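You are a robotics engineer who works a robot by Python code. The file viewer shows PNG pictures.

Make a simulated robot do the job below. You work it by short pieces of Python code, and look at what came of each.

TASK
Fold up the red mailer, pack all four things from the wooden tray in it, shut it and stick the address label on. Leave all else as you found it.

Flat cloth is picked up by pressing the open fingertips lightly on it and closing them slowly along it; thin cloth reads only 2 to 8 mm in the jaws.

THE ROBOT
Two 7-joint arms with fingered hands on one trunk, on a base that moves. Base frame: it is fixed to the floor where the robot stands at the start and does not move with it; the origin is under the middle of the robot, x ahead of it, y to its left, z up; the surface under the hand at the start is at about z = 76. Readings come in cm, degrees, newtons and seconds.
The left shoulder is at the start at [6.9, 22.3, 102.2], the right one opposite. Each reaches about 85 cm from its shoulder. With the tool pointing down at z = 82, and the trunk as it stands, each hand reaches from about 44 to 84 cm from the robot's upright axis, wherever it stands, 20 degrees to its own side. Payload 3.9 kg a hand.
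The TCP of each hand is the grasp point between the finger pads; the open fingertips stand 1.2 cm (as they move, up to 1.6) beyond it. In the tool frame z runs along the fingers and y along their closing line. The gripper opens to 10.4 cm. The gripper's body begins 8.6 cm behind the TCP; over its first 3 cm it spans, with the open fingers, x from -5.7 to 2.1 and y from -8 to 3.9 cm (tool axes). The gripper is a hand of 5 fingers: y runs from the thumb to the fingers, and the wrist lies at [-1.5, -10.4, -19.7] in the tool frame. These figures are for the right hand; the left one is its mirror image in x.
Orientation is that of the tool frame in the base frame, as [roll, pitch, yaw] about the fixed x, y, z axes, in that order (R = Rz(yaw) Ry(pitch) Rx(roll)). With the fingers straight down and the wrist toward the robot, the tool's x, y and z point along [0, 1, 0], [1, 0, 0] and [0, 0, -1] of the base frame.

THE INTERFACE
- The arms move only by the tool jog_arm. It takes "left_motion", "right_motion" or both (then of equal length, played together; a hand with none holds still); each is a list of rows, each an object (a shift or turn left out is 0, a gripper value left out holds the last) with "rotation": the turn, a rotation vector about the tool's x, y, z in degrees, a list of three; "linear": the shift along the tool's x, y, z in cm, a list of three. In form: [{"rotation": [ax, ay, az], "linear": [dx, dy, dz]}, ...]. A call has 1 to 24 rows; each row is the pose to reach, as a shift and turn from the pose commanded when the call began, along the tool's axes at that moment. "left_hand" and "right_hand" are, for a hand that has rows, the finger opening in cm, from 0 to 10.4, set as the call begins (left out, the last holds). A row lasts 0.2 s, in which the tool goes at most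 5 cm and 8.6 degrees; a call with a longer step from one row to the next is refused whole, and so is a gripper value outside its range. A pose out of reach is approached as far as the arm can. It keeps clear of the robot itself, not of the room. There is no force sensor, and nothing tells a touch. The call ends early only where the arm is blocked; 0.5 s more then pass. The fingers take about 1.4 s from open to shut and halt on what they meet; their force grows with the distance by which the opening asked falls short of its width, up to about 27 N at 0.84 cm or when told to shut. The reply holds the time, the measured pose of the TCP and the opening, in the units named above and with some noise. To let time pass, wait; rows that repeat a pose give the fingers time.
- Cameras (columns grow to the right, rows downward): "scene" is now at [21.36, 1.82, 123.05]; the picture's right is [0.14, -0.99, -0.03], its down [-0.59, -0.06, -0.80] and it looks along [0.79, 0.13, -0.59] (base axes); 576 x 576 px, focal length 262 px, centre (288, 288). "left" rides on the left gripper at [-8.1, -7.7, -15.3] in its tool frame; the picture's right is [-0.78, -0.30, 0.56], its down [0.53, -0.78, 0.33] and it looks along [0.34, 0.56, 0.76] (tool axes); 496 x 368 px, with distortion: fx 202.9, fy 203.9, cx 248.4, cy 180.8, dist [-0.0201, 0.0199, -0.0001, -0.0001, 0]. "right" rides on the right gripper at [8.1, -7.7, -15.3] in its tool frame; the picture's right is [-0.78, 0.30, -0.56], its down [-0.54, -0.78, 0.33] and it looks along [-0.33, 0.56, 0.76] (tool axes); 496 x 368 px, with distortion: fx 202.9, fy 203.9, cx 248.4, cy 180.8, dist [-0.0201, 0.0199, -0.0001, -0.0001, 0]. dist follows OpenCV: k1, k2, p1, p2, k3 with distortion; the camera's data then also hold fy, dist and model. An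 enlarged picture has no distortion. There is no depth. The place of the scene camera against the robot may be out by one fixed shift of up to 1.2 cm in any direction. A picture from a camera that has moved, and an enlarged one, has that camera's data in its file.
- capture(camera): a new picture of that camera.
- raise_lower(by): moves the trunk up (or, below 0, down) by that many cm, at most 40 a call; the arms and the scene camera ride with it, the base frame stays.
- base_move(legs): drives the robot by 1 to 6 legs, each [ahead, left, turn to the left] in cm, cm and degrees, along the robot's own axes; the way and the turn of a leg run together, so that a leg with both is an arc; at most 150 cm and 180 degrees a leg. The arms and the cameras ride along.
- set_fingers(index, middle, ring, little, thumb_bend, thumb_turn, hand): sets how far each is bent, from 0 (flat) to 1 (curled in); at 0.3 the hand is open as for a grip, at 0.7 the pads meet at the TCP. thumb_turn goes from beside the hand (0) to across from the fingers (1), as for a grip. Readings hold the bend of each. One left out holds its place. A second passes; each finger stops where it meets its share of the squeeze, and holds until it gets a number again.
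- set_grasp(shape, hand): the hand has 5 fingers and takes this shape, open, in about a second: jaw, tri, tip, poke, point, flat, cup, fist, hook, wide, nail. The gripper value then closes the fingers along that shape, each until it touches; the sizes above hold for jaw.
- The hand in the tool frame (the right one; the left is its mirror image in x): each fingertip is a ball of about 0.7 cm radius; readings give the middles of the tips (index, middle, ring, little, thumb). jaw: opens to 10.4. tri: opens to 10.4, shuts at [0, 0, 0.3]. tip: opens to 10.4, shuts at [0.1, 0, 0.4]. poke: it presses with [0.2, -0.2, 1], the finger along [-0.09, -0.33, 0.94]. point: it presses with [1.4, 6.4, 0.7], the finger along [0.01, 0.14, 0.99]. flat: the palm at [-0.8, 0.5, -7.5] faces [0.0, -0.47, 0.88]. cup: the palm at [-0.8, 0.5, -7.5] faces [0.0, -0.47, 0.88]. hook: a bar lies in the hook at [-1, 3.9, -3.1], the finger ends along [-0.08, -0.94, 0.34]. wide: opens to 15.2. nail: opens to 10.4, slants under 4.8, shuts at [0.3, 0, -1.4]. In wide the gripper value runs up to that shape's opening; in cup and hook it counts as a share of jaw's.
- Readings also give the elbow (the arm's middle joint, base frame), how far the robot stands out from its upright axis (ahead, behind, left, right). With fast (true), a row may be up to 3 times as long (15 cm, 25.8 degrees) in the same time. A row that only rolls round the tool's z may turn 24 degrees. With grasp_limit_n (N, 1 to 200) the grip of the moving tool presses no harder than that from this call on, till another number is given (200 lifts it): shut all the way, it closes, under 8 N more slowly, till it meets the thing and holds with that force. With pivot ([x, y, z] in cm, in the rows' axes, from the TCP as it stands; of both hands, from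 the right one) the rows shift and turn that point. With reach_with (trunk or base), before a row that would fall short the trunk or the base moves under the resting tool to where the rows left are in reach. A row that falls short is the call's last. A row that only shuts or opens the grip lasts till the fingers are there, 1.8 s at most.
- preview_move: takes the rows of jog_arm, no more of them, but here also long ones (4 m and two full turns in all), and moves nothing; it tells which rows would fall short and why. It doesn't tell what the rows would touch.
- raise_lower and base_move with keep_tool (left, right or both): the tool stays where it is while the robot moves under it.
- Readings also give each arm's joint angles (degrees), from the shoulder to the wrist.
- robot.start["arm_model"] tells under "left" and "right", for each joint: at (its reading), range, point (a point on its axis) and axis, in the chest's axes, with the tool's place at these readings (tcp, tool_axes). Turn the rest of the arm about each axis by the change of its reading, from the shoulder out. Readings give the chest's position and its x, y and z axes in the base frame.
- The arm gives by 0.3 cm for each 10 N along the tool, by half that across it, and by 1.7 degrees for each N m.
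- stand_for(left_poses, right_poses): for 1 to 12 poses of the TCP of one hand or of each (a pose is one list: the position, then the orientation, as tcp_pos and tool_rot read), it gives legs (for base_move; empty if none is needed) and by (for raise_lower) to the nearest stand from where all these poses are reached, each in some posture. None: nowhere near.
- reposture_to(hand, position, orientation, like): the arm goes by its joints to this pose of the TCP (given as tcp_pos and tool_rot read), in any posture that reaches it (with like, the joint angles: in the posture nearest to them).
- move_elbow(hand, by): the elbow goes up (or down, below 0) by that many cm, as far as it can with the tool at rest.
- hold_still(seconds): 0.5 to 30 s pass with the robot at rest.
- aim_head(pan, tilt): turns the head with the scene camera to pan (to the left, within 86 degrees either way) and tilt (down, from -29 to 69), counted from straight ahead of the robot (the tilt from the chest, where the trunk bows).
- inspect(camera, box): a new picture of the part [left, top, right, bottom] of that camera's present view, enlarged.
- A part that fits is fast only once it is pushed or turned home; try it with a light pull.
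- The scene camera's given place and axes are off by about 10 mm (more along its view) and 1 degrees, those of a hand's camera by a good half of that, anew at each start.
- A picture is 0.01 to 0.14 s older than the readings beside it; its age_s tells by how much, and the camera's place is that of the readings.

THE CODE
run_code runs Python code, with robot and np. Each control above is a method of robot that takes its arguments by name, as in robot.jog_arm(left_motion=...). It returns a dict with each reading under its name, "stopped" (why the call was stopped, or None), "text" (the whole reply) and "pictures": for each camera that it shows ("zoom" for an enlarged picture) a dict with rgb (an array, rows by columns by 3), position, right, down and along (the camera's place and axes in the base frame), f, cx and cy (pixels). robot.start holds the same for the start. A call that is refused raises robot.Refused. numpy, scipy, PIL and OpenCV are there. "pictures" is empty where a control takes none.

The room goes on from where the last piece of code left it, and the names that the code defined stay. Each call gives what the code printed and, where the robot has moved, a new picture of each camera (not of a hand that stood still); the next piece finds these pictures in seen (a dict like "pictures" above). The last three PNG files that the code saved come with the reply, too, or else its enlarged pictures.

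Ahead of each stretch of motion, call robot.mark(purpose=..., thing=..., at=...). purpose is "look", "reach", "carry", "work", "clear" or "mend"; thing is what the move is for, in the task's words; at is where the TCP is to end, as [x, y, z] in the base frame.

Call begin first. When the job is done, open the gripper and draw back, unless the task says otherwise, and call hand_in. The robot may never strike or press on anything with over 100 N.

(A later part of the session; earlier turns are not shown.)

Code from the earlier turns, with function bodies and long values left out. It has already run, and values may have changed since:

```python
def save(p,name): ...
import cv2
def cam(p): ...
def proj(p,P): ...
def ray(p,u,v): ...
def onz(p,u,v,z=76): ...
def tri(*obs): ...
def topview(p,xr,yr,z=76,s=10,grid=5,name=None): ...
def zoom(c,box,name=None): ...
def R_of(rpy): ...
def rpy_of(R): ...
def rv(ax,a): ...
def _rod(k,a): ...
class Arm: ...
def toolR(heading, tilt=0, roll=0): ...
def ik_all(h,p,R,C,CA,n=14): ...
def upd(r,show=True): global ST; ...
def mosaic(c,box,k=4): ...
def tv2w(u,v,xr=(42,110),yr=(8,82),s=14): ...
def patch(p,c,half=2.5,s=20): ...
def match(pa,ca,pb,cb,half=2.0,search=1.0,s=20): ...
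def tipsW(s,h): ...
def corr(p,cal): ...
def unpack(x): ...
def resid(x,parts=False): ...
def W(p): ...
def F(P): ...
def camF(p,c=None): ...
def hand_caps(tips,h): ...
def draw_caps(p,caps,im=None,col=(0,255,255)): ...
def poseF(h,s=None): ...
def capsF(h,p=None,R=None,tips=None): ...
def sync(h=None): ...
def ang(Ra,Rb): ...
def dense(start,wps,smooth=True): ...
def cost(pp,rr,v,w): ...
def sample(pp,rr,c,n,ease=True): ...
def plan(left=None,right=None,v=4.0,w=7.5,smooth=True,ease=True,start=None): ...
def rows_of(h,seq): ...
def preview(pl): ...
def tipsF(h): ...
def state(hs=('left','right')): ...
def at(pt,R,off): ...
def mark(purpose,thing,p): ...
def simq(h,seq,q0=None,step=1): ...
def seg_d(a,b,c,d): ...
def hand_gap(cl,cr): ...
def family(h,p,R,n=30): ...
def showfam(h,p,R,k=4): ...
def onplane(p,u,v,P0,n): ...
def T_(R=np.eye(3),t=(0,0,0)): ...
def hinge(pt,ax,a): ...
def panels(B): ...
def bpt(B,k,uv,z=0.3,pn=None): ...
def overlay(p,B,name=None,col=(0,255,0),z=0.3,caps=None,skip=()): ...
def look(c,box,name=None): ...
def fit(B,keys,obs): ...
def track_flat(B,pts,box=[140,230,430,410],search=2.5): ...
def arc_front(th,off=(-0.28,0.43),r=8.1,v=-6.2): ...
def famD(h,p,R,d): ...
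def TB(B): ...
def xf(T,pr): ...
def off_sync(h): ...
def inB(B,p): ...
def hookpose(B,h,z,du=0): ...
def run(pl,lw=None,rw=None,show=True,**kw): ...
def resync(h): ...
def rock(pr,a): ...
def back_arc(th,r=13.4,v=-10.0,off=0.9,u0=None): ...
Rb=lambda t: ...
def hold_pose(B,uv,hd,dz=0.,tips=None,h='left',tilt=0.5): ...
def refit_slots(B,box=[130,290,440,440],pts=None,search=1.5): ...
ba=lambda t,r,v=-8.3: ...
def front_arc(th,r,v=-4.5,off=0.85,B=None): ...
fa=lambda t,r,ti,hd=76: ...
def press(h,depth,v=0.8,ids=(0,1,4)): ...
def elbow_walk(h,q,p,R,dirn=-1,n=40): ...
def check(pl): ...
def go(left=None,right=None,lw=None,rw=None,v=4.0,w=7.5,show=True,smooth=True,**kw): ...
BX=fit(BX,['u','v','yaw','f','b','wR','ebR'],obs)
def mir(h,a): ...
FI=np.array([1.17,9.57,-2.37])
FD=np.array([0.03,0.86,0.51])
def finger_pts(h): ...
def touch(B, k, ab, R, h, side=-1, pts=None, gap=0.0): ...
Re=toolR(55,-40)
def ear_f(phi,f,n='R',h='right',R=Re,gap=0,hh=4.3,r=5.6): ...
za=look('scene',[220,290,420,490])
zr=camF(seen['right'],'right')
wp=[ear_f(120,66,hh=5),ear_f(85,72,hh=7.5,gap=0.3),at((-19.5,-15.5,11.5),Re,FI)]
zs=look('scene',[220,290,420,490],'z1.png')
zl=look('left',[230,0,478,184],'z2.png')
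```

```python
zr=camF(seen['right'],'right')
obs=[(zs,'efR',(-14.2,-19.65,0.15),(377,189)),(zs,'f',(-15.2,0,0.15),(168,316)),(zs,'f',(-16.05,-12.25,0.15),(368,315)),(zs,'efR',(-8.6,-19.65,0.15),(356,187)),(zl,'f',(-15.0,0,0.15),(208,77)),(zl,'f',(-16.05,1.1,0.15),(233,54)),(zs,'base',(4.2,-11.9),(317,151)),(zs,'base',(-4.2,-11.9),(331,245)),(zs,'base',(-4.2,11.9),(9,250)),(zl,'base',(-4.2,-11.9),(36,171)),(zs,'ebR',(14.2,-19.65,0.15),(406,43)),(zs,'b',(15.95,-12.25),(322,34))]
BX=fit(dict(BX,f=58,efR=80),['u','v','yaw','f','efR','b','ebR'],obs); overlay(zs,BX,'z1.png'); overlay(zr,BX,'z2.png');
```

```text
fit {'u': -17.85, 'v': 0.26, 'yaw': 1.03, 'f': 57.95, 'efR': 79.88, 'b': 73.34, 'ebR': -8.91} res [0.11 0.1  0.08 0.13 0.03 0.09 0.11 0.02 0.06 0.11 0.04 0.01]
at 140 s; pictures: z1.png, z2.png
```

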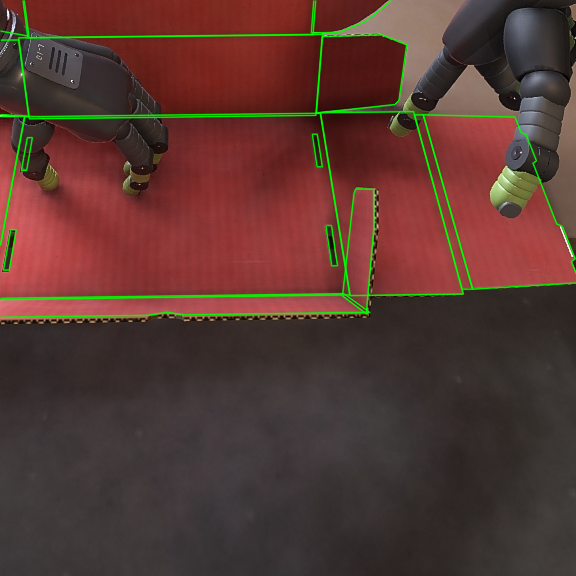

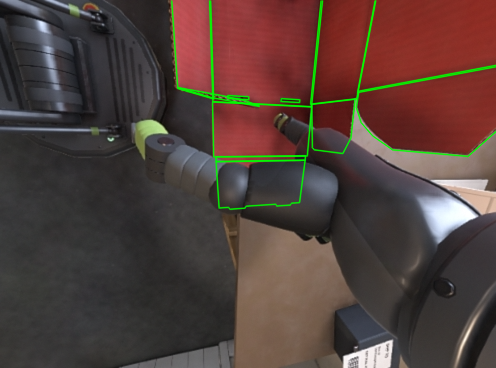

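```python
def clear_panels(B,caps,lim=0.8,skip=()):
    out={}; pts=[]
    for i,(a,b,r) in enumerate(caps):
        for t in np.linspace(0,1,5): pts.append((a+(b-a)*t,r,i))
    for k,(T,poly) in panels(B).items():
        if k.startswith('slot') or k in skip: continue
        Ti=np.linalg.inv(T); cnt=np.array(poly,'f4'); best=(99,0)
        for p,r,i in pts:
            l=Ti[:3,:3]@p+Ti[:3,3]; dz=max(0,abs(l[2]-0.15)-0.15)
            if dz-r>lim: continue
            d2=max(0,-cv2.pointPolygonTest(cnt,(float(l[0]),float(l[1])),True)); d=np.hypot(d2,dz)-r
            if d<best[0]: best=(round(float(d),1),i)
        if best[0]<lim: out[k]=best
    return out
def ear_b(phi,b,hd,ti,n='R',h='right',gap=0,hh=3.5,r=5.8):
    s=1 if n=='L' else -1; B=dict(BX,b=b,**{'eb'+n:phi})
    return touch(B,'eb'+n,(7.95+hh,s*(12.25+r)),toolR(-s*hd,ti),h,gap=gap),B
seq=[ear_b(-9,73,72,-20,gap=0.8,hh=3.5,r=6.2),ear_b(15,76,70,-22,hh=3.5,r=6.0),ear_b(40,78,66,-25,hh=3.5),ear_b(65,78,60,-28),ear_b(90,76,54,-32),ear_b(112,73,48,-35,hh=3.0),ear_b(132,70,43,-36,hh=2.3),ear_b(152,68,40,-36,hh=1.6)]
for (p,R),B in seq: print((p+R@FI).round(1),clear_panels(B,capsF('right',p,R)),round(hand_gap(capsF('left'),capsF('right',p,R)),1))
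p0,R0=seq[0][0]
pre=[at((-14,-22.5,8),toolR(65,-28),FI),(p0+[0,-4,0.8],R0)]
pl=plan(right=pre+[s[0] for s in seq],v=1.8); preview(pl)
for p,R in plan(right=pre+[seq[0][0]],v=1.8)['right']: print((p+R@FI).round(1),clear_panels(BX,capsF('right',p,R)))
```

```text
[ -4.5 -17.4   2.3] {'ebR': (0.7, 5)} 19.6
[ -8.8 -18.    3.6] {'ebR': (-0.1, 6)} 18.6
[-11.8 -17.    4.2] {'ebR': (-0.2, 6)} 16.9
[-13.7 -15.2   4.6] {'ebR': (-0.3, 6)} 14.9
[-14.4 -12.8   4.9] {'ebR': (-0.4, 6)} 12.5
[-14.3 -10.6   4.7] {'ebR': (-0.4, 6)} 10.3
[-13.5  -8.7   4. ] {'ebR': (-0.4, 6)} 8.6
[-12.4  -7.2   2.9] {'ebR': (-0.3, 6)} 7.4
32 rows; every row is in reach
right fingertips at the last pose, as now bent (base frame): [[52.7, 39.5, 79.0], [48.4, 34.1, 87.7], [49.3, 32.9, 88.3], [50.2, 32.0, 88.6], [41.8, 41.8, 87.4]]
[-19.2 -16.2  11.3] {}
[-18.7 -17.5  10.9] {}
[-18.2 -18.6  10.5] {}
[-17.6 -19.8  10.1] {}
[-16.9 -20.8   9.7] {}
[-16.1 -21.7   9.2] {}
[-15.1 -22.3   8.6] {}
[-14.1 -22.5   8. ] {}
[-12.8 -22.4   7.4] {}
[-11.5 -22.3   6.7] {}
[-10.2 -22.2   6.1] {}
[ -8.9 -22.1   5.5] {}
[ -7.6 -22.    4.9] {}
[ -6.3 -21.9   4.3] {}
[ -5.1 -21.7   3.6] {}
[ -4.5 -21.    2.8] {}
[ -4.5 -19.4   2.5] {}
[ -4.5 -18.1   2.3] {}
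[ -4.5 -17.4   2.3] {'ebR': (0.7, 5)}
at 140 s; pictures: scene
```

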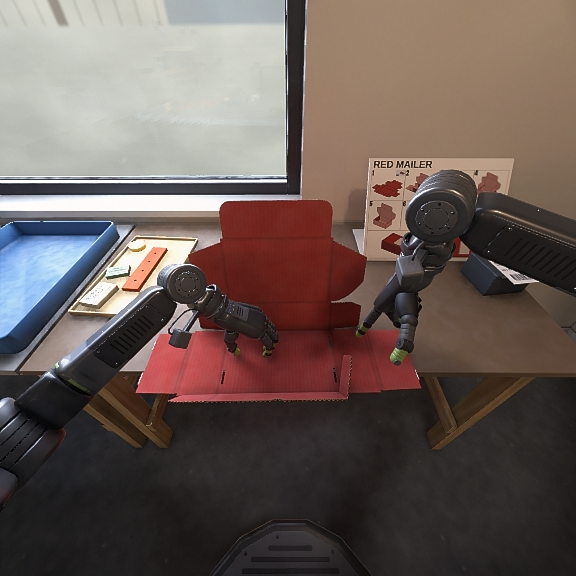

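```python
mark('reach','red mailer right rear ear',seq[0][0][0]); go(right=pre+[seq[0][0]],v=3,show=False)
mark('work','red mailer right rear ear',seq[-1][0][0]); go(right=[s[0] for s in seq[1:]],v=1.6); state(['left'])
za=look('scene',[200,190,420,410]); overlay(za,seq[-1][1],'z1.png'); zl=look('left',[130,0,378,184]); overlay(zl,seq[-1][1],'z2.png');
```

```text
right t 147.2 F [-18.62 -14.06   6.85] err [ 0.03 -0.11  0.2 ] 0.4 deg w 12.15 q [82.1, 26.9, -80.6, 85.1, 77.7, -91.5, 17.4] elbowF [-33. -37.  28.]
   tipsF [[-12.74, -7.12, 3.22], [-15.76, -13.07, 11.89], [-14.77, -14.11, 12.52], [-13.68, -14.83, 12.79], [-23.35, -6.24, 11.58]] tool [[1.53, 9.38, -2.38], [-1.06, -0.71, -5.74], [-2.49, -1.01, -6.31], [-3.74, -0.88, -6.75], [9.05, -1.66, -4.62]]
left t 147.2 F [-16.82   6.5    1.44] err [ 0.09 -0.26  0.92] 0.2 deg w 4.92 q [52.6, 27.2, -45.9, 84.6, 78.9, -79.6, -51.7] elbowF [-40.  34.  16.]
   tipsF [[-17.38, 3.32, 0.98], [-15.65, 3.29, 1.04], [-14.09, 3.21, 1.4], [-12.45, 3.08, 2.62], [-16.86, 9.82, 1.05]] tool [[-0.59, 3.17, 0.47], [1.14, 3.22, 0.41], [2.7, 3.31, 0.06], [4.34, 3.46, -1.16], [-0.01, -3.32, 0.37]]
at 148 s; pictures: scene, right, z1.png, z2.png
```

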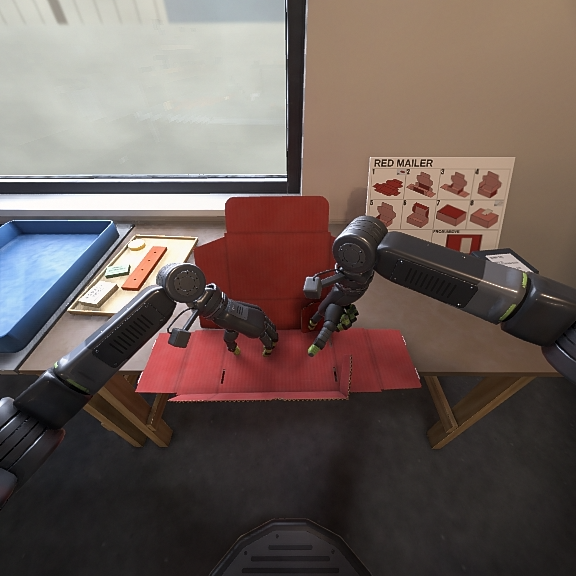

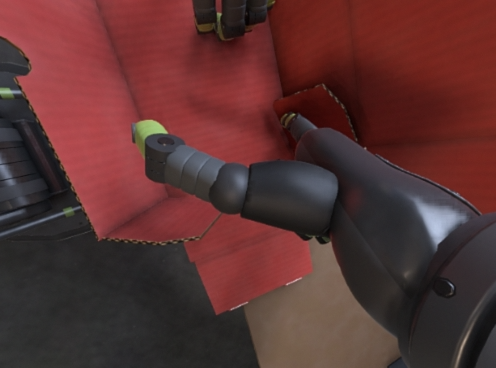

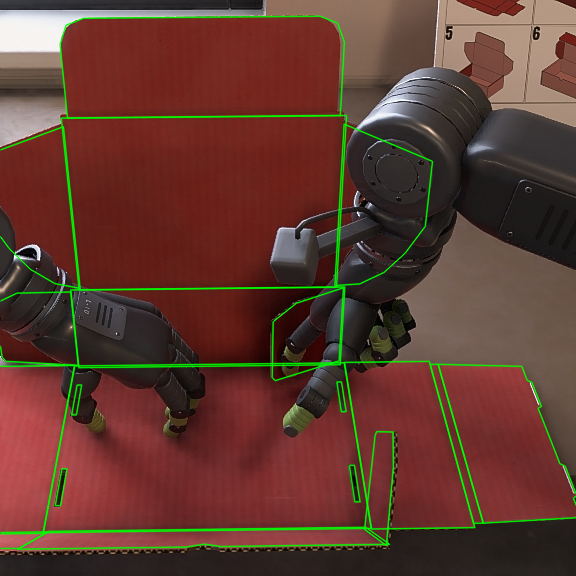

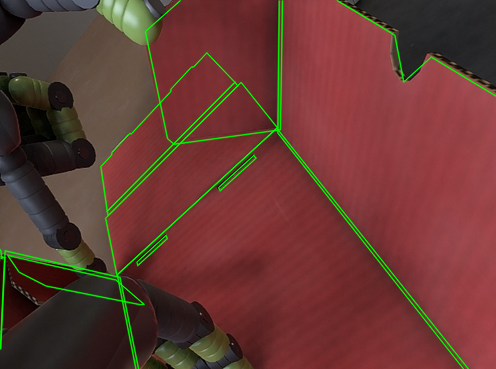

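```python
s2=ear_b(174,66,38,-34,hh=1.3)
print((s2[0][0]+s2[0][1]@FI).round(1),clear_panels(s2[1],capsF('right',*s2[0])))
go(right=[s2[0]],v=0.8)
za=look('right',[200,40,400,188]); overlay(za,s2[1],'z1.png')
wp=[ear_b(140,68,42,-35,hh=2.5)[0],ear_b(110,68,48,-34,hh=4)[0],ear_b(82,68,52,-30,hh=6,gap=0.3)[0],at((-17,-17,9),toolR(52,-25),FI)]
mark('clear','red mailer right rear ear',wp[-1][0]); go(right=wp,v=2.2)
zs=look('scene',[200,240,420,460],'z2.png'); zl=look('left',[130,0,378,184],'z3.png');
```

```text
[-10.6  -6.2   1.9] {'ebR': (0.3, 6)}
right t 149.4 F [-17.07 -12.8    5.23] err [ 0.1   0.01 -0.1 ] 0.5 deg w 11.69 q [81.5, 25.1, -81.7, 81.7, 76.3, -87.8, 18.4] elbowF [-33. -36.  28.]
   tipsF [[-11.51, -5.94, 1.68], [-14.32, -12.03, 10.37], [-13.39, -13.12, 11.0], [-12.35, -13.89, 11.29], [-21.61, -4.88, 9.99]] tool [[2.03, 9.1, -1.91], [-1.06, -0.71, -5.74], [-2.49, -1.01, -6.31], [-3.74, -0.88, -6.75], [9.05, -1.66, -4.62]]
right t 152.3 F [-21.85 -25.33  10.92] err [0.19 0.02 0.02] 0.4 deg w 12.59 q [81.6, 52.9, -74.8, 105.8, 82.9, -84.5, -0.1] elbowF [-41. -49.  30.]
   tipsF [[-16.59, -16.75, 9.14], [-19.9, -24.54, 16.41], [-18.79, -25.45, 17.05], [-17.62, -25.98, 17.4], [-28.68, -19.36, 15.79]] tool [[1.16, 9.79, -2.68], [-1.06, -0.71, -5.74], [-2.49, -1.01, -6.31], [-3.74, -0.88, -6.75], [9.05, -1.66, -4.62]]
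at 152 s; pictures: scene, right, z1.png, z2.png, z3.png
```

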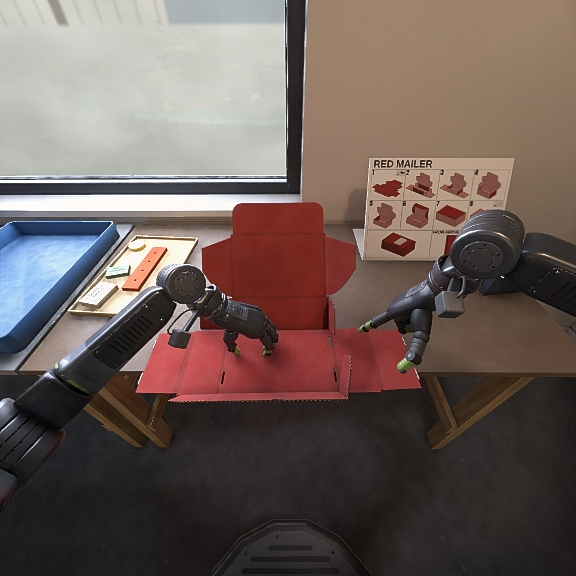

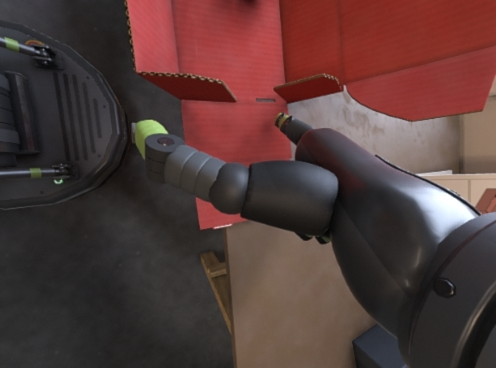

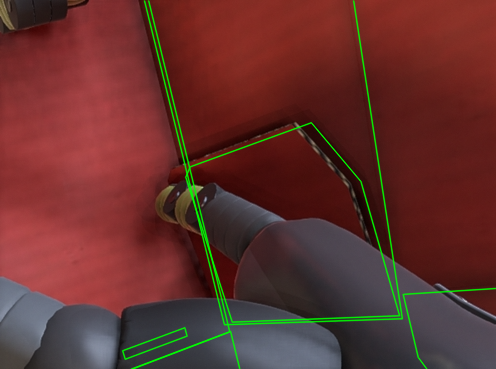

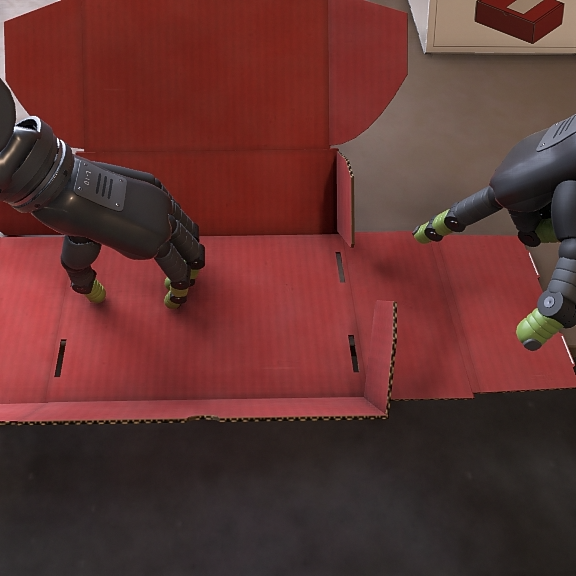

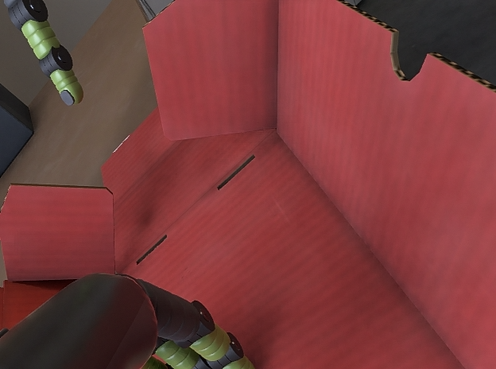

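```python
zr=camF(seen['right'],'right')
obs=[(zs,'ebR',(14.2,-19.65,0.15),(352,177)),(zs,'ebR',(8.6,-19.65,0.15),(352,245)),(zs,'b',(15.95,-11.5),(331,148)),(zs,'wR',(28.1,-18.6),(408,12)),(zs,'wR',(22.6,-18.6),(407,75)),(zl,'ebR',(14.2,-19.65,0.15),(10,185)),(zl,'ebR',(8.6,-19.65,0.15),(107,188)),(zs,'base',(4.2,-11.9),(340,267)),(zs,'base',(-4.2,-11.9),(353,353)),(zs,'base',(-4.2,11.9),(61,357)),(zr,'wR',(28.1,-18.6),(480,112)),(zr,'wR',(22.6,-18.6),(416,122))]
BX=fit(dict(BX,b=48,ebR=88),['u','v','yaw','b','ebR','l','wR'],obs); overlay(zs,BX,'z1.png'); overlay(zr,BX,'z2.png');
```

```text
fit {'u': -17.79, 'v': 0.23, 'yaw': 0.66, 'b': 48.76, 'ebR': 90.31, 'l': -5.9, 'wR': 24.17} res [0.16 0.15 0.14 0.17 0.09 0.26 0.32 0.12 0.07 0.14 0.06 0.36]
at 152 s; pictures: z1.png, z2.png
```

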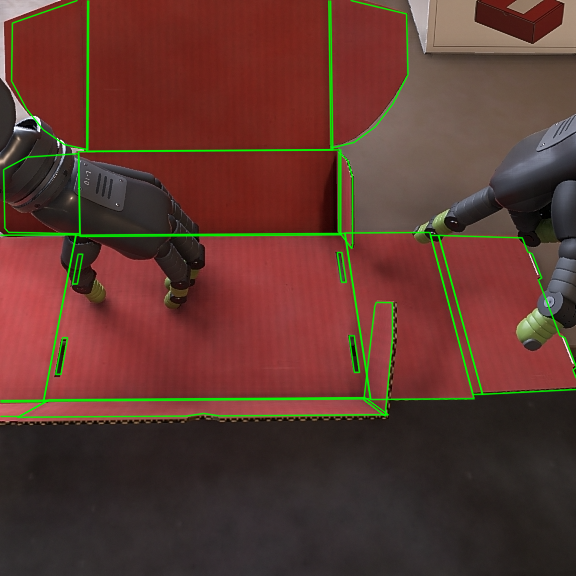

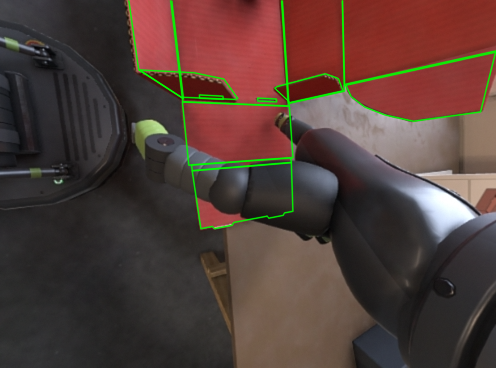

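```python
def wall_b(b,hd=76,ti=6,h='right',gap=0,hh=5.5,v=-10.6):
    B=dict(BX,b=b,l=0); return touch(B,'b',(7.95+hh,v),toolR(hd if h=='right' else -hd,ti),h,gap=gap),B
seq=[wall_b(48,gap=0.5),wall_b(60),wall_b(75),wall_b(90),wall_b(94)]
for (p,R),B in seq: print((p+R@FI).round(1),clear_panels(B,capsF('right',p,R)))
p0,R0=seq[0][0]
pre=[at((-11,-19.5,6),toolR(68,-5),FI),(p0+[-0.5,-6.5,0.6],R0)]
pl=plan(right=pre+[s[0] for s in seq],v=1.8); preview(pl)
for p,R in plan(right=pre+[seq[0][0]],v=2)['right']: print((p+R@FI).round(1),clear_panels(BX,capsF('right',p,R)))
```

```text
[ -4.2 -10.2   2.6] {'b': (0.0, 6), 'ebR': (-0.0, 6), 'wR': (0.4, 5)}
[ -5.4 -10.2   4. ] {'b': (-0.3, 6), 'l': (0.6, 6), 'ebR': (-0.2, 6), 'wR': (-0.1, 5)}
[ -6.7 -10.2   5. ] {'b': (-0.1, 6), 'l': (0.5, 6), 'ebR': (0.0, 6), 'wR': (0.0, 5)}
[ -8.3 -10.3   5.6] {'b': (0.2, 6), 'l': (0.6, 6), 'ebR': (0.3, 6), 'wR': (0.6, 5)}
[ -8.7 -10.3   5.7] {'b': (0.2, 6), 'l': (0.6, 6), 'ebR': (0.4, 6), 'wR': (0.7, 5)}
21 rows; every row is in reach
right fingertips at the last pose, as now bent (base frame): [[55.8, 36.0, 82.0], [54.1, 25.2, 84.1], [55.4, 24.3, 84.5], [56.5, 24.0, 84.9], [44.4, 28.1, 82.9]]
[-16.5 -17.5   8.7] {}
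[-15.6 -18.2   8.2] {}
[-14.7 -18.8   7.8] {}
[-13.7 -19.2   7.3] {}
[-12.6 -19.4   6.8] {}
[-11.6 -19.5   6.3] {}
[-10.4 -19.5   5.7] {}
[ -9.1 -19.2   5.1] {}
[ -7.7 -18.8   4.5] {}
[ -6.4 -18.3   3.9] {}
[ -5.2 -17.6   3.4] {}
[ -4.6 -16.3   3.1] {}
[ -4.4 -14.4   2.8] {}
[ -4.3 -12.6   2.7] {}
[ -4.2 -11.1   2.6] {'b': (0.4, 6), 'ebR': (0.4, 6)}
[ -4.2 -10.2   2.6] {'b': (0.1, 6), 'ebR': (0.0, 6), 'wR': (0.5, 5)}
at 152 s; pictures: scene
```

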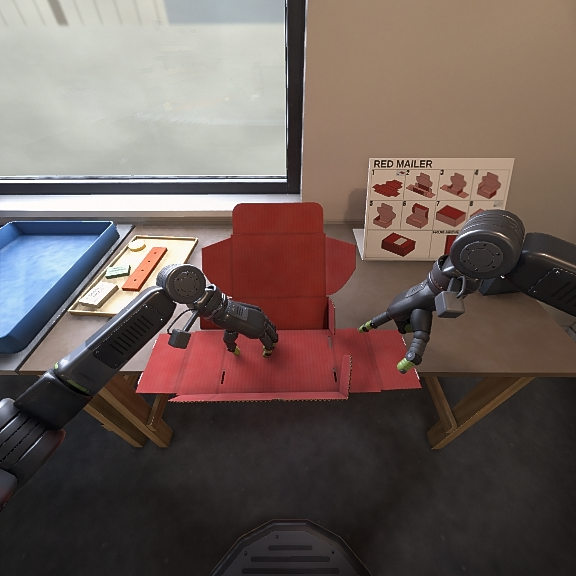

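```python
mark('reach','red mailer back wall',seq[0][0][0]); go(right=pre+[seq[0][0]],v=2.8,show=False)
mark('work','red mailer back wall',seq[-1][0][0]); go(right=[s[0] for s in seq[1:]],v=1.0)
za=look('scene',[200,190,420,410]); overlay(za,seq[-1][1],'z1.png')
p1,R1=wall_b(66)[0]
mark('clear','red mailer back wall',p1+[0,-7,0]); go(right=[wall_b(80)[0],(p1,R1),(p1+[-0.5,-7,-0.3],R1)],v=1.6)
zs=look('scene',[200,190,420,410]); overlay(zs,dict(BX,b=73,l=0),'z2.png');
```

```text
right t 157.3 F [ -9.8  -19.67   2.16] err [ 0.01 -0.12 -0.22] 0.4 deg w 12.65 q [67.1, 40.3, -66.3, 71.3, 104.0, -61.1, -58.6] elbowF [-39. -44.  23.]
   tipsF [[-8.7, -9.99, 6.09], [-9.06, -21.18, 7.79], [-7.75, -21.87, 8.32], [-6.52, -22.1, 8.76], [-19.07, -19.52, 6.63]] tool [[1.31, 10.0, -2.93], [-1.06, -0.71, -5.74], [-2.49, -1.01, -6.31], [-3.74, -0.88, -6.75], [9.05, -1.66, -4.62]]
right t 159.8 F [ -7.51 -26.65   0.66] err [-0.04 -0.14 -0.14] 0.3 deg w 12.58 q [67.3, 39.6, -63.7, 56.3, 109.1, -67.5, -73.2] elbowF [-39. -44.  23.]
   tipsF [[-6.41, -17.15, 4.35], [-6.77, -28.18, 6.28], [-5.47, -28.88, 6.81], [-4.23, -29.1, 7.26], [-16.79, -26.54, 5.12]] tool [[1.25, 9.82, -2.68], [-1.06, -0.71, -5.74], [-2.49, -1.01, -6.31], [-3.74, -0.88, -6.75], [9.05, -1.66, -4.62]]
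at 160 s; pictures: scene, right, z1.png, z2.png
```

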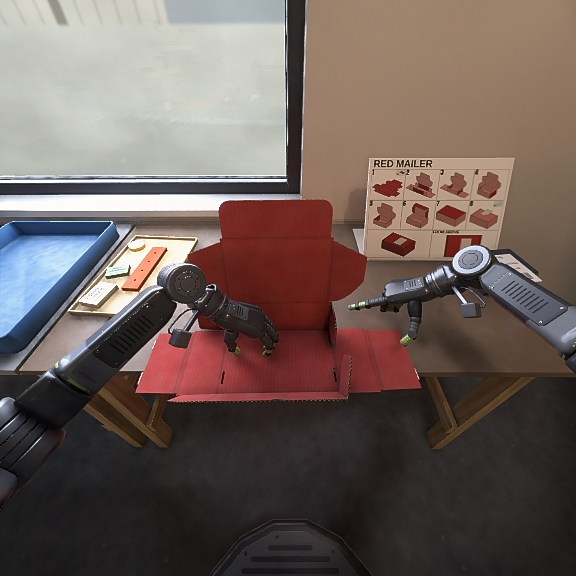

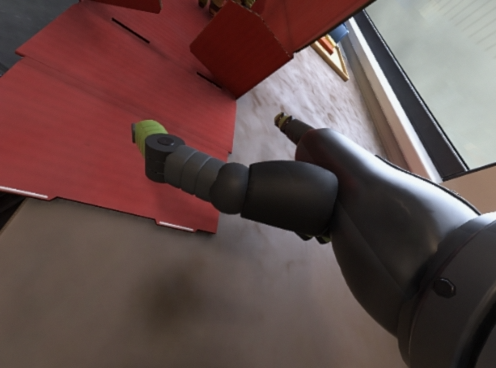

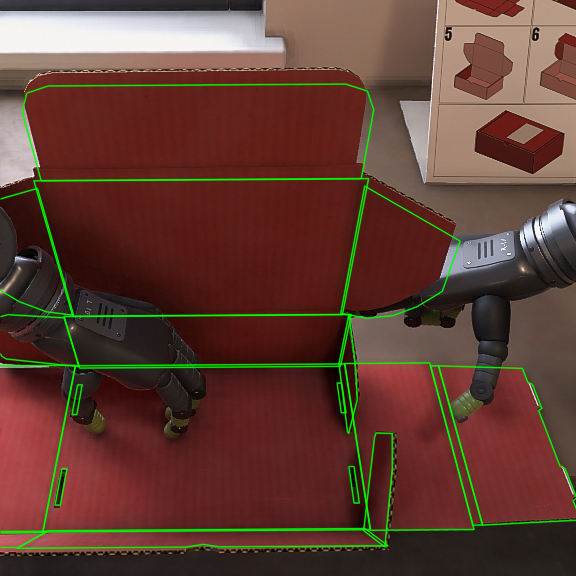

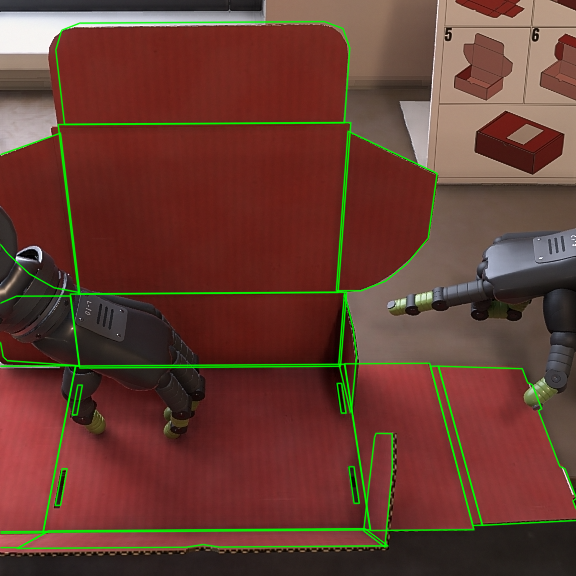

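```python
BX=dict(BX,b=74,l=0,v=0.28)
def wall_f(f,hd=58,ti=2,h='right',gap=0,hh=6,v=-9.5):
    B=dict(BX,f=f); return touch(B,'f',(-7.95-hh,v),toolR(hd if h=='right' else -hd,ti),h,gap=gap),B
def wing(a,hd=30,ti=20,n='R',h='right',gap=0,r=6.0,u=-5.8):
    s=1 if n=='L' else -1; B=dict(BX,f=74,**{'o'+n:a}); return touch(B,'o'+n,(u,s*(12.65+r)),toolR(-s*hd,ti),h,gap=gap),B
sf=[wall_f(58,gap=0.6),wall_f(75),wall_f(92)]
pre=[at((-12,-20,8),toolR(72,2),FI),at((-27,-18.5,8),toolR(64,2),FI),at((-31.5,-13,5),toolR(58,2),FI)]
sw=[wing(0,gap=1.0),wing(15),wing(35,30,16),wing(55,32,12),wing(75,35,8),wing(93,38,5)]
mid=[wall_f(66)[0],at((-31.5,-14,3),toolR(48,10),FI),at((-29,-19,-2.3),toolR(34,19),FI)]
for (p,R),B in sf+sw: print((p+R@FI).round(1),clear_panels(B,capsF('right',p,R)))
plA=plan(right=pre+[sf[0][0]],v=3); plB=plan(right=mid+[sw[0][0]],v=2.5,start={'right':sf[-1][0]})
for p,R in plA['right']: print('A',(p+R@FI).round(1),clear_panels(BX,capsF('right',p,R)))
for p,R in plB['right'][2:]: print('B',(p+R@FI).round(1),clear_panels(dict(BX,f=74),capsF('right',p,R)))
allp=plA['right']+[s[0] for s in sf[1:]]+plB['right']+[s[0] for s in sw[1:]]
preview({'right':allp})
for o in simq('right',allp,step=4): print(o[0].round(0),round(o[1],2),o[2].round(0))
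```

```text
[-30.1  -9.4   4.5] {'f': (0.2, 6)}
[-28.   -9.3   5.7] {'f': (-0.2, 6)}
[-26.3  -9.3   6.2] {'f': (-0.1, 6)}
[-23.4 -18.4  -2.4] {'oR': (-0.1, 6), 'sR': (0.3, 6)}
[-23.4 -18.5   0.6] {'oR': (-0.8, 6), 'sR': (-0.1, 6), 'iR': (0.3, 6)}
[-23.4 -17.9   2.8] {'oR': (-0.7, 6), 'sR': (-0.4, 6), 'iR': (-0.0, 6)}
[-23.4 -16.6   4.6] {'oR': (-0.4, 6), 'sR': (-0.2, 6), 'iR': (0.0, 6)}
[-23.4 -14.8   5.7] {'oR': (-0.3, 6), 'sR': (0.4, 6), 'iR': (0.7, 6)}
[-23.4 -13.    6.2] {'efR': (-0.8, 6), 'oR': (-0.3, 6), 'sR': (0.7, 6)}
A [ -7.3 -17.9   5.1] {}
A [ -8.8 -19.    6.7] {}
A [-10.8 -19.8   7.9] {}
A [-13.2 -20.    8. ] {}
A [-15.7 -19.9   8. ] {}
A [-18.2 -19.8   8. ] {}
A [-20.8 -19.5   8. ] {}
A [-23.3 -19.2   8. ] {}
A [-25.8 -18.8   8. ] {}
A [-28.  -18.1   7.8] {}
A [-29.8 -16.6   6.9] {}
A [-31.1 -14.8   5.7] {}
A [-31.5 -12.4   4.9] {}
A [-30.7 -10.4   4.6] {'f': (0.7, 6)}
A [-30.1  -9.4   4.5] {'f': (0.2, 6)}
B [-30.4 -10.8   4.5] {}
B [-31.3 -12.5   3.8] {}
B [-31.4 -14.3   2.8] {}
B [-31.  -15.7   1.3] {}
B [-30.5 -17.   -0.3] {}
B [-29.7 -18.2  -1.8] {}
B [-28.2 -19.1  -2.4] {}
B [-26.  -18.9  -2.4] {}
B [-24.3 -18.6  -2.4] {'oR': (0.4, 6)}
B [-23.4 -18.4  -2.4] {'oR': (-0.1, 6), 'sR': (0.3, 6)}
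34 rows; every row is in reach
right fingertips at the last pose, as now bent (base frame): [[41.0, 35.0, 82.6], [33.0, 27.6, 84.8], [33.4, 26.1, 85.2], [34.1, 25.1, 85.6], [27.0, 35.8, 83.6]]
[ 67.  42. -64.  60. 109. -67. -70.] 0.0 [-40. -45.  24.]
[ 63.  62. -65.  93. 104. -60. -50.] 0.0 [-48. -53.  27.]
[ 56.  79. -67. 120.  97. -46. -34.] 0.01 [-56. -57.  30.]
[ 49.  77. -73. 137.  59. -39.   5.] 0.0 [-56. -56.  29.]
[ 55.  66. -70. 130.  63. -47.   5.] 0.02 [-51. -54.  26.]
[ 38.  78. -71. 138.  36. -31.  24.] 0.01 [-57. -56.  28.]
[  2.  76. -53. 127. -25. -19.  75.] 0.01 [-62. -56.  25.]
[  9.  67. -53. 120. -20. -23.  72.] 0.02 [-60. -54.  21.]
[ 42.  73. -68. 136.  30. -43.  43.] 0.0 [-55. -55.  26.]
[ 48.  69. -69. 136.  38. -48.  37.] 0.0 [-53. -55.  25.]
at 160 s; pictures: scene
```

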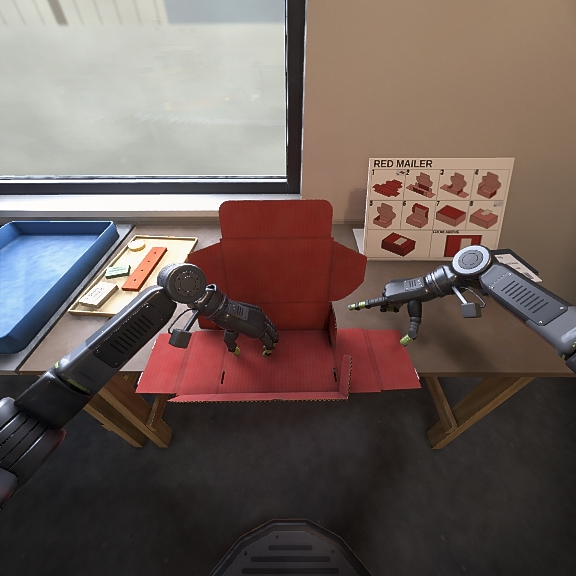

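```python
sw=[wing(0,28,10,gap=0.8),wing(15,28,10),wing(35,30,8),wing(55,32,6),wing(75,35,4),wing(92,38,2)]
mid=[wall_f(66)[0],at((-31.5,-14,3),toolR(48,5),FI),at((-29,-19,-2.3),toolR(32,9),FI)]
mark('reach','red mailer front wall',sf[0][0][0]); go(right=pre+[sf[0][0]],v=3.5,show=False)
mark('work','red mailer front wall',sf[-1][0][0]); go(right=[s[0] for s in sf[1:]],v=1.2)
mark('reach','red mailer right side wall',sw[0][0][0]); go(right=mid+[sw[0][0]],v=2.6)
zs=look('scene',[200,270,440,510]); overlay(zs,dict(BX,f=74),'z2.png');
```

```text
right t 164.6 F [-30.45 -18.02   3.41] err [-0.13 -0.04 -0.07] 0.5 deg w 12.8 q [54.7, 66.7, -70.3, 130.3, 62.9, -47.6, 5.5] elbowF [-51. -54.  26.]
   tipsF [[-26.23, -8.7, 6.93], [-30.03, -19.3, 9.13], [-28.98, -20.32, 9.69], [-27.86, -20.88, 10.14], [-39.1, -14.76, 7.95]] tool [[1.31, 10.24, -3.24], [-1.06, -0.71, -5.74], [-2.49, -1.01, -6.31], [-3.74, -0.88, -6.75], [9.05, -1.66, -4.62]]
right t 168.1 F [-30.76 -23.69  -6.76] err [ 0.03  0.01 -0.02] 0.4 deg w 12.53 q [26.1, 70.0, -67.3, 125.9, 2.6, -34.9, 60.9] elbowF [-57. -55.  23.]
   tipsF [[-23.15, -18.3, -2.49], [-31.74, -25.42, -1.23], [-31.42, -26.87, -0.73], [-30.79, -27.96, -0.28], [-37.1, -16.81, -2.46]] tool [[1.25, 9.83, -2.64], [-1.06, -0.71, -5.74], [-2.49, -1.01, -6.31], [-3.74, -0.88, -6.75], [9.05, -1.66, -4.62]]
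at 168 s; pictures: scene, right, z2.png
```

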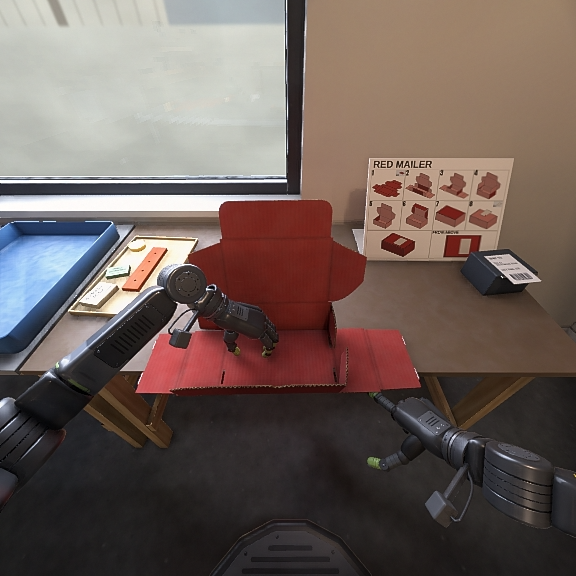

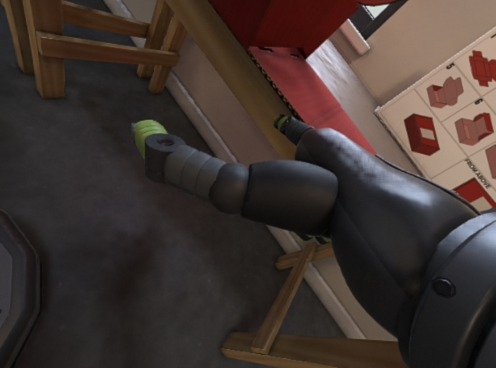

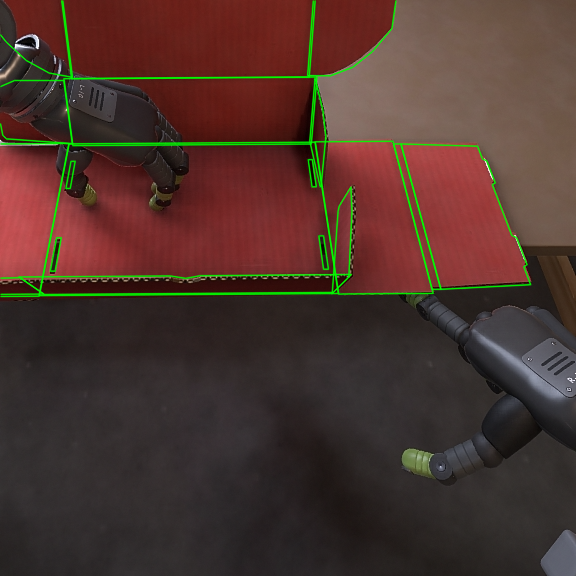

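```python
BX=dict(BX,f=73)
mark('work','red mailer right side wall',sw[-1][0][0]); go(right=[s[0] for s in sw[1:]],v=1.3); state(['left'])
za=look('scene',[200,250,440,490]); overlay(za,dict(BX,oR=90,efR=88),'z1.png'); zl=look('left',[130,0,378,184]); overlay(zl,dict(BX,oR=90,efR=88),'z2.png');
```

```text
right t 171.1 F [-30.08 -20.01   3.55] err [ 0.1  -0.15  0.07] 0.6 deg w 11.94 q [48.4, 68.5, -66.4, 135.6, 42.8, -53.1, 34.9] elbowF [-52. -54.  26.]
   tipsF [[-23.87, -13.37, 5.75], [-30.17, -21.39, 9.26], [-29.55, -22.72, 9.82], [-28.71, -23.65, 10.27], [-37.03, -13.92, 8.09]] tool [[1.5, 9.04, -1.89], [-1.06, -0.71, -5.74], [-2.49, -1.01, -6.31], [-3.74, -0.88, -6.75], [9.05, -1.66, -4.62]]
left t 171.1 F [-16.82   6.68   1.37] err [ 0.09 -0.08  0.85] 0.2 deg w 5.01 q [52.5, 27.1, -46.0, 84.1, 78.8, -79.5, -52.0] elbowF [-40.  34.  16.]
   tipsF [[-17.42, 3.43, 0.94], [-15.75, 3.47, 1.01], [-14.09, 3.39, 1.32], [-12.45, 3.26, 2.55], [-16.83, 9.93, 1.02]] tool [[-0.63, 3.25, 0.44], [1.04, 3.22, 0.37], [2.7, 3.31, 0.06], [4.34, 3.46, -1.16], [0.02, -3.25, 0.33]]
at 171 s; pictures: scene, right, z1.png, z2.png
```

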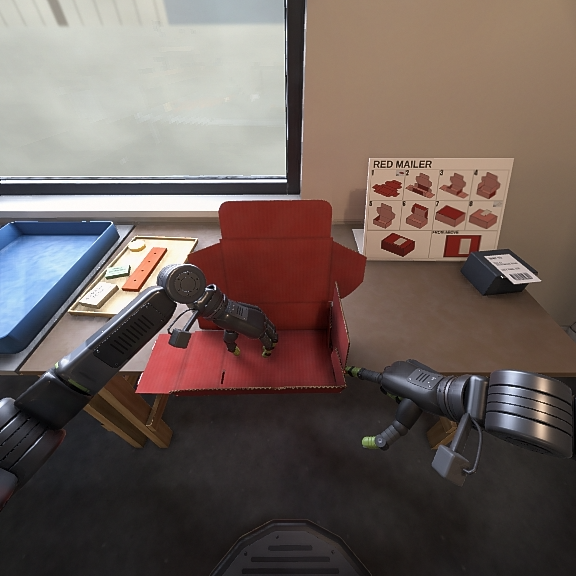

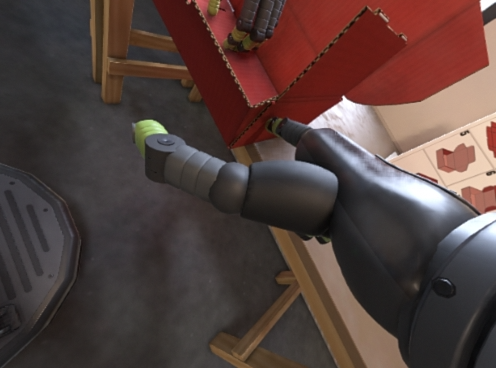

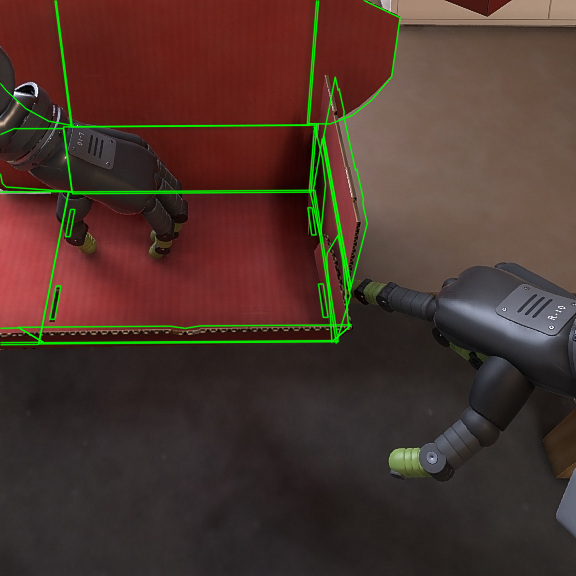

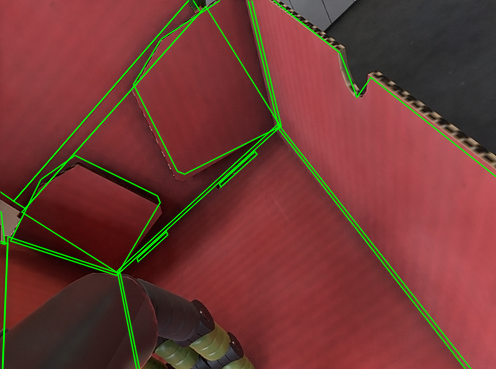

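```python
BX=fit(dict(BX,oR=92,efR=90),['u','v','yaw','oR'],[(za,'base',(4.2,11.9),(69,223)),(za,'base',(-4.2,11.9),(54,303)),(za,'iR',(7.3,-29.15,0.15),(326,75)),(za,'iR',(-7.3,-29.15,0.15),(358,224)),(zl,'base',(-4.2,-11.9),(237,171)),(zl,'base',(4.2,-11.9),(152,248))])
sc=look('scene',[440,220,560,340]); print('dispenser',onz(sc,190,335,0).round(0),onz(sc,420,300,0).round(0))
def thumb_off(w): return np.array([0,-(w/2+0.78),0.35])
def rollpose(tv,tz,tilt,w,s=-1,B=None,u=-1.0):
    B=B or BX; return at(inB(B,[u,s*tv,tz]),toolR(B['yaw']-s*90,tilt),thumb_off(w))
RP=[rollpose(31,2.6,52,8),rollpose(26,2.4,52,8),rollpose(20,3.7,52,8),rollpose(13.5,4.0,52,8),rollpose(13.45,4.5,38,8),rollpose(13.45,4.5,25,7),rollpose(13.45,4.3,12,5.6),rollpose(13.45,3.6,0,3.5),rollpose(13.45,3,-5,1)]
rel=[wing(70,36,4)[0],wing(45,36,4,gap=1.0)[0],at((-27,-27,5),toolR(50,15),FI)]
pl=plan(right=rel+RP); preview(pl)
for o in simq('right',pl['right'],step=4): print(o[0].round(0),round(o[1],2),o[2].round(0))
for p,R in RP: print(p.round(1),'wrist',(p+R@[-1.5,-10.44,-19.72]).round(1))
```

```text
fit {'u': -17.81, 'v': 0.37, 'yaw': 1.03, 'oR': 92.48} res [0.06 0.01 0.11 0.1  0.07 0.06]
dispenser [  5. -56.   0.] [  8. -72.   0.]
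26 rows; every row is in reach
right fingertips at the last pose, as now bent (base frame): [[45.1, 44.9, 80.3], [46.8, 35.2, 85.1], [48.2, 34.8, 85.6], [49.5, 34.9, 86.0], [36.6, 35.3, 84.1]]
[ 45.  72. -67. 135.  39. -46.  36.] 0.0 [-55. -55.  26.]
[ 45.  93. -80. 116. 149. -17. -90.] 0.01 [-62. -58.  35.]
[  40.   74.  -59.   87.  160.  -57. -103.] 0.02 [-56. -56.  27.]
[  52.   48.  -58.   56.  158.  -88. -107.] 0.0 [-45. -48.  20.]
[  52.   43.  -60.   75.  155.  -64. -101.] 0.01 [-44. -45.  18.]
[ 70.  44. -78.  87. 132. -50. -75.] 0.01 [-40. -46.  24.]
[ 86.  38. -96.  90. 109. -52. -49.] 0.02 [-36. -43.  30.]
[ 87.  38. -98.  90. 107. -53. -47.] 0.0 [-36. -43.  31.]
[-18.3 -28.    6.6] wrist [-16.4 -49.9  10.5]
[-18.4 -23.    6.4] wrist [-16.5 -44.9  10.3]
[-18.5 -17.    7.7] wrist [-16.6 -38.9  11.6]
[-18.6 -10.5   8. ] wrist [-16.7 -32.4  11.9]
[-18.6  -9.5   7.7] wrist [-16.8 -29.9  16.8]
[-18.6  -9.4   6.6] wrist [-16.8 -27.1  20.1]
[-18.6  -9.7   5.4] wrist [-16.9 -23.9  22.5]
[-18.6 -10.6   4. ] wrist [-16.9 -21.   23.7]
[-18.6 -11.8   3.2] wrist [-16.9 -20.4  23.8]
at 171 s; pictures: scene, 302_zoom.png
```

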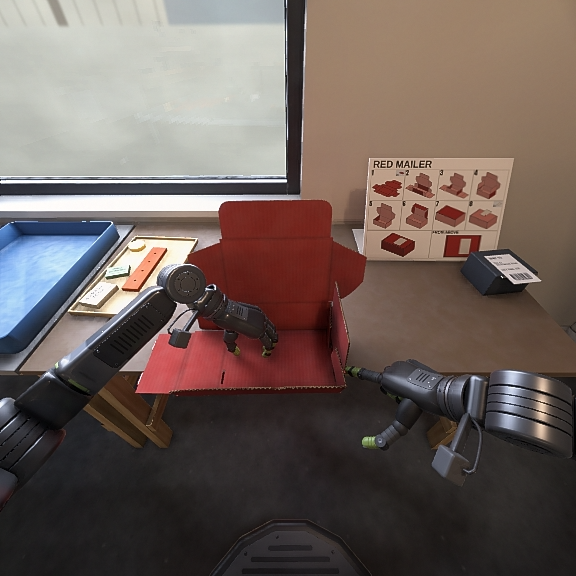

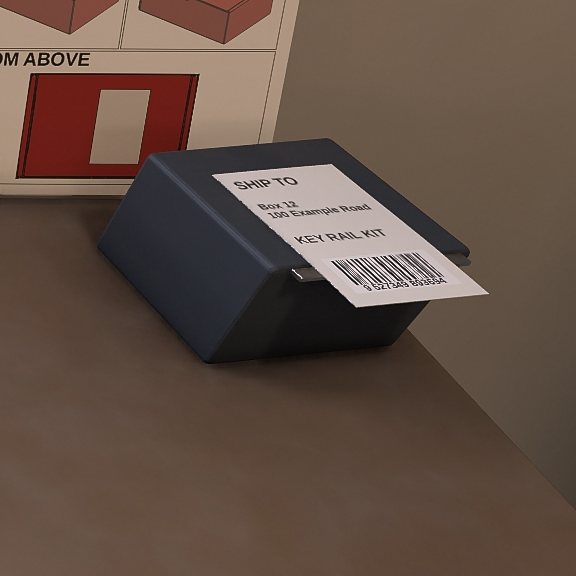

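```python
mark('reach','red mailer right side wall',RP[0][0])
mid=(np.array([-27,-33,7.5]),toolR(62,22))
go(right=rel[:2]+[at((-26.5,-25,5.5),toolR(46,8),FI),mid],v=3)
upd(robot.set_grasp(shape='jaw',hand='right'),False)
go(right=[RP[0]],rw=8,v=3); resync('right')
zs=look('scene',[220,250,480,510]); overlay(zs,dict(BX,oR=48,efR=80),'z1.png',caps=capsF('right')); zl=look('left',[60,0,378,236]); overlay(zl,dict(BX,oR=48,efR=80),'z2.png');
```

```text
right t 173.7 F [-26.84 -33.06   7.57] err [ 0.16 -0.06  0.07] 0.3 deg w 12.43 q [51.2, 89.2, -69.7, 109.5, 148.2, -36.1, -85.7] elbowF [-60. -57.  34.]
   tipsF [[-24.16, -25.43, 13.44], [-27.24, -36.03, 12.63], [-26.21, -37.13, 13.05], [-25.13, -37.76, 13.51], [-36.37, -31.66, 11.22]] tool [[1.23, 9.61, -2.47], [-1.06, -0.71, -5.74], [-2.49, -1.01, -6.31], [-3.74, -0.88, -6.75], [9.05, -1.66, -4.62]]
right t 176.9 F [-18.39 -28.06   6.27] err [-0.09 -0.08 -0.32] 0.2 deg w 8.11 q [50.3, 48.1, -52.6, 53.6, 155.0, -91.1, -105.7] elbowF [-46. -48.  19.]
   tipsF [[-18.97, -24.82, 9.81], [-17.3, -24.88, 9.76], [-15.71, -25.07, 9.96], [-14.17, -26.17, 10.96], [-18.38, -30.82, 2.23]] tool [[0.53, 4.79, 0.39], [-1.13, 4.7, 0.35], [-2.72, 4.73, 0.04], [-4.24, 4.83, -1.46], [0.02, -4.88, 0.3]]
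at 177 s; pictures: scene, right, z1.png, z2.png
```

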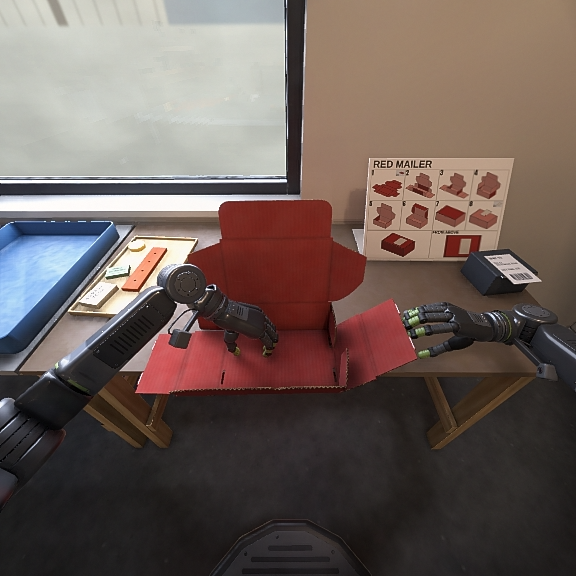

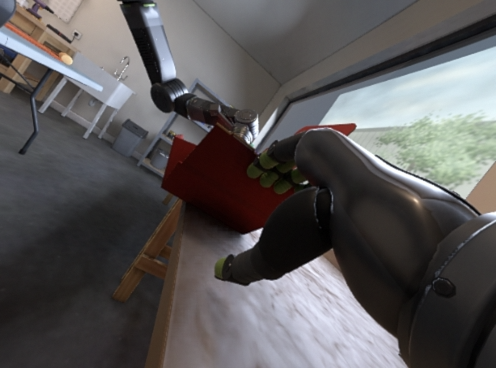

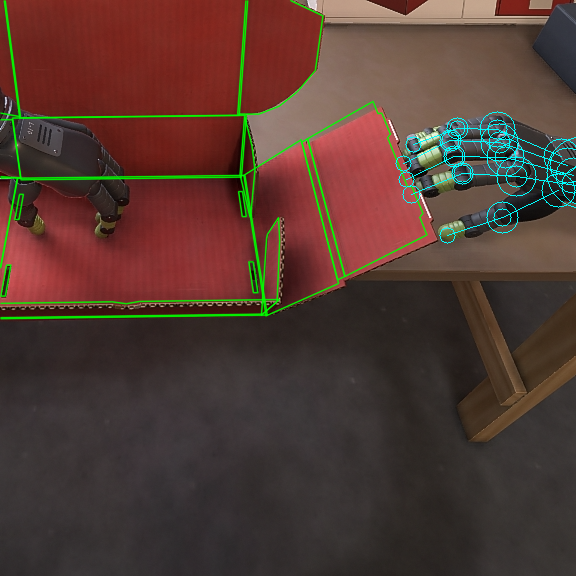

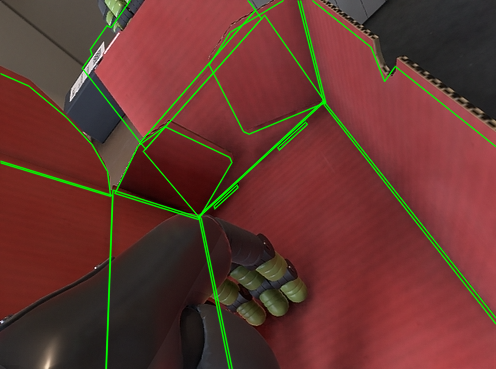

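```python
wp=[rollpose(28,1.8,52,8),rollpose(23,2.8,52,8),rollpose(18,3.7,52,8)]
mark('work','red mailer right side wall',RP[3][0]); go(right=wp,v=1.5)
zs=look('scene',[220,250,440,470],'z1.png'); zr=look('right',[130,100,378,284],'z2.png'); zl=look('left',[100,0,348,184],'z3.png')
```

```text
right t 179.7 F [-18.4 -15.1   7.9] err [ 0.14 -0.12  0.21] 0.2 deg w 8.0 q [41.2, 39.0, -38.2, 73.3, 139.4, -74.2, -92.1] elbowF [-46. -44.  14.]
   tipsF [[-18.92, -11.98, 11.24], [-17.31, -11.92, 11.39], [-15.72, -12.12, 11.59], [-14.17, -13.22, 12.59], [-18.39, -17.86, 3.86]] tool [[0.48, 4.56, 0.42], [-1.13, 4.7, 0.35], [-2.72, 4.73, 0.04], [-4.24, 4.83, -1.46], [0.02, -4.88, 0.3]]
at 180 s; pictures: scene, right, z1.png, z2.png, z3.png
```

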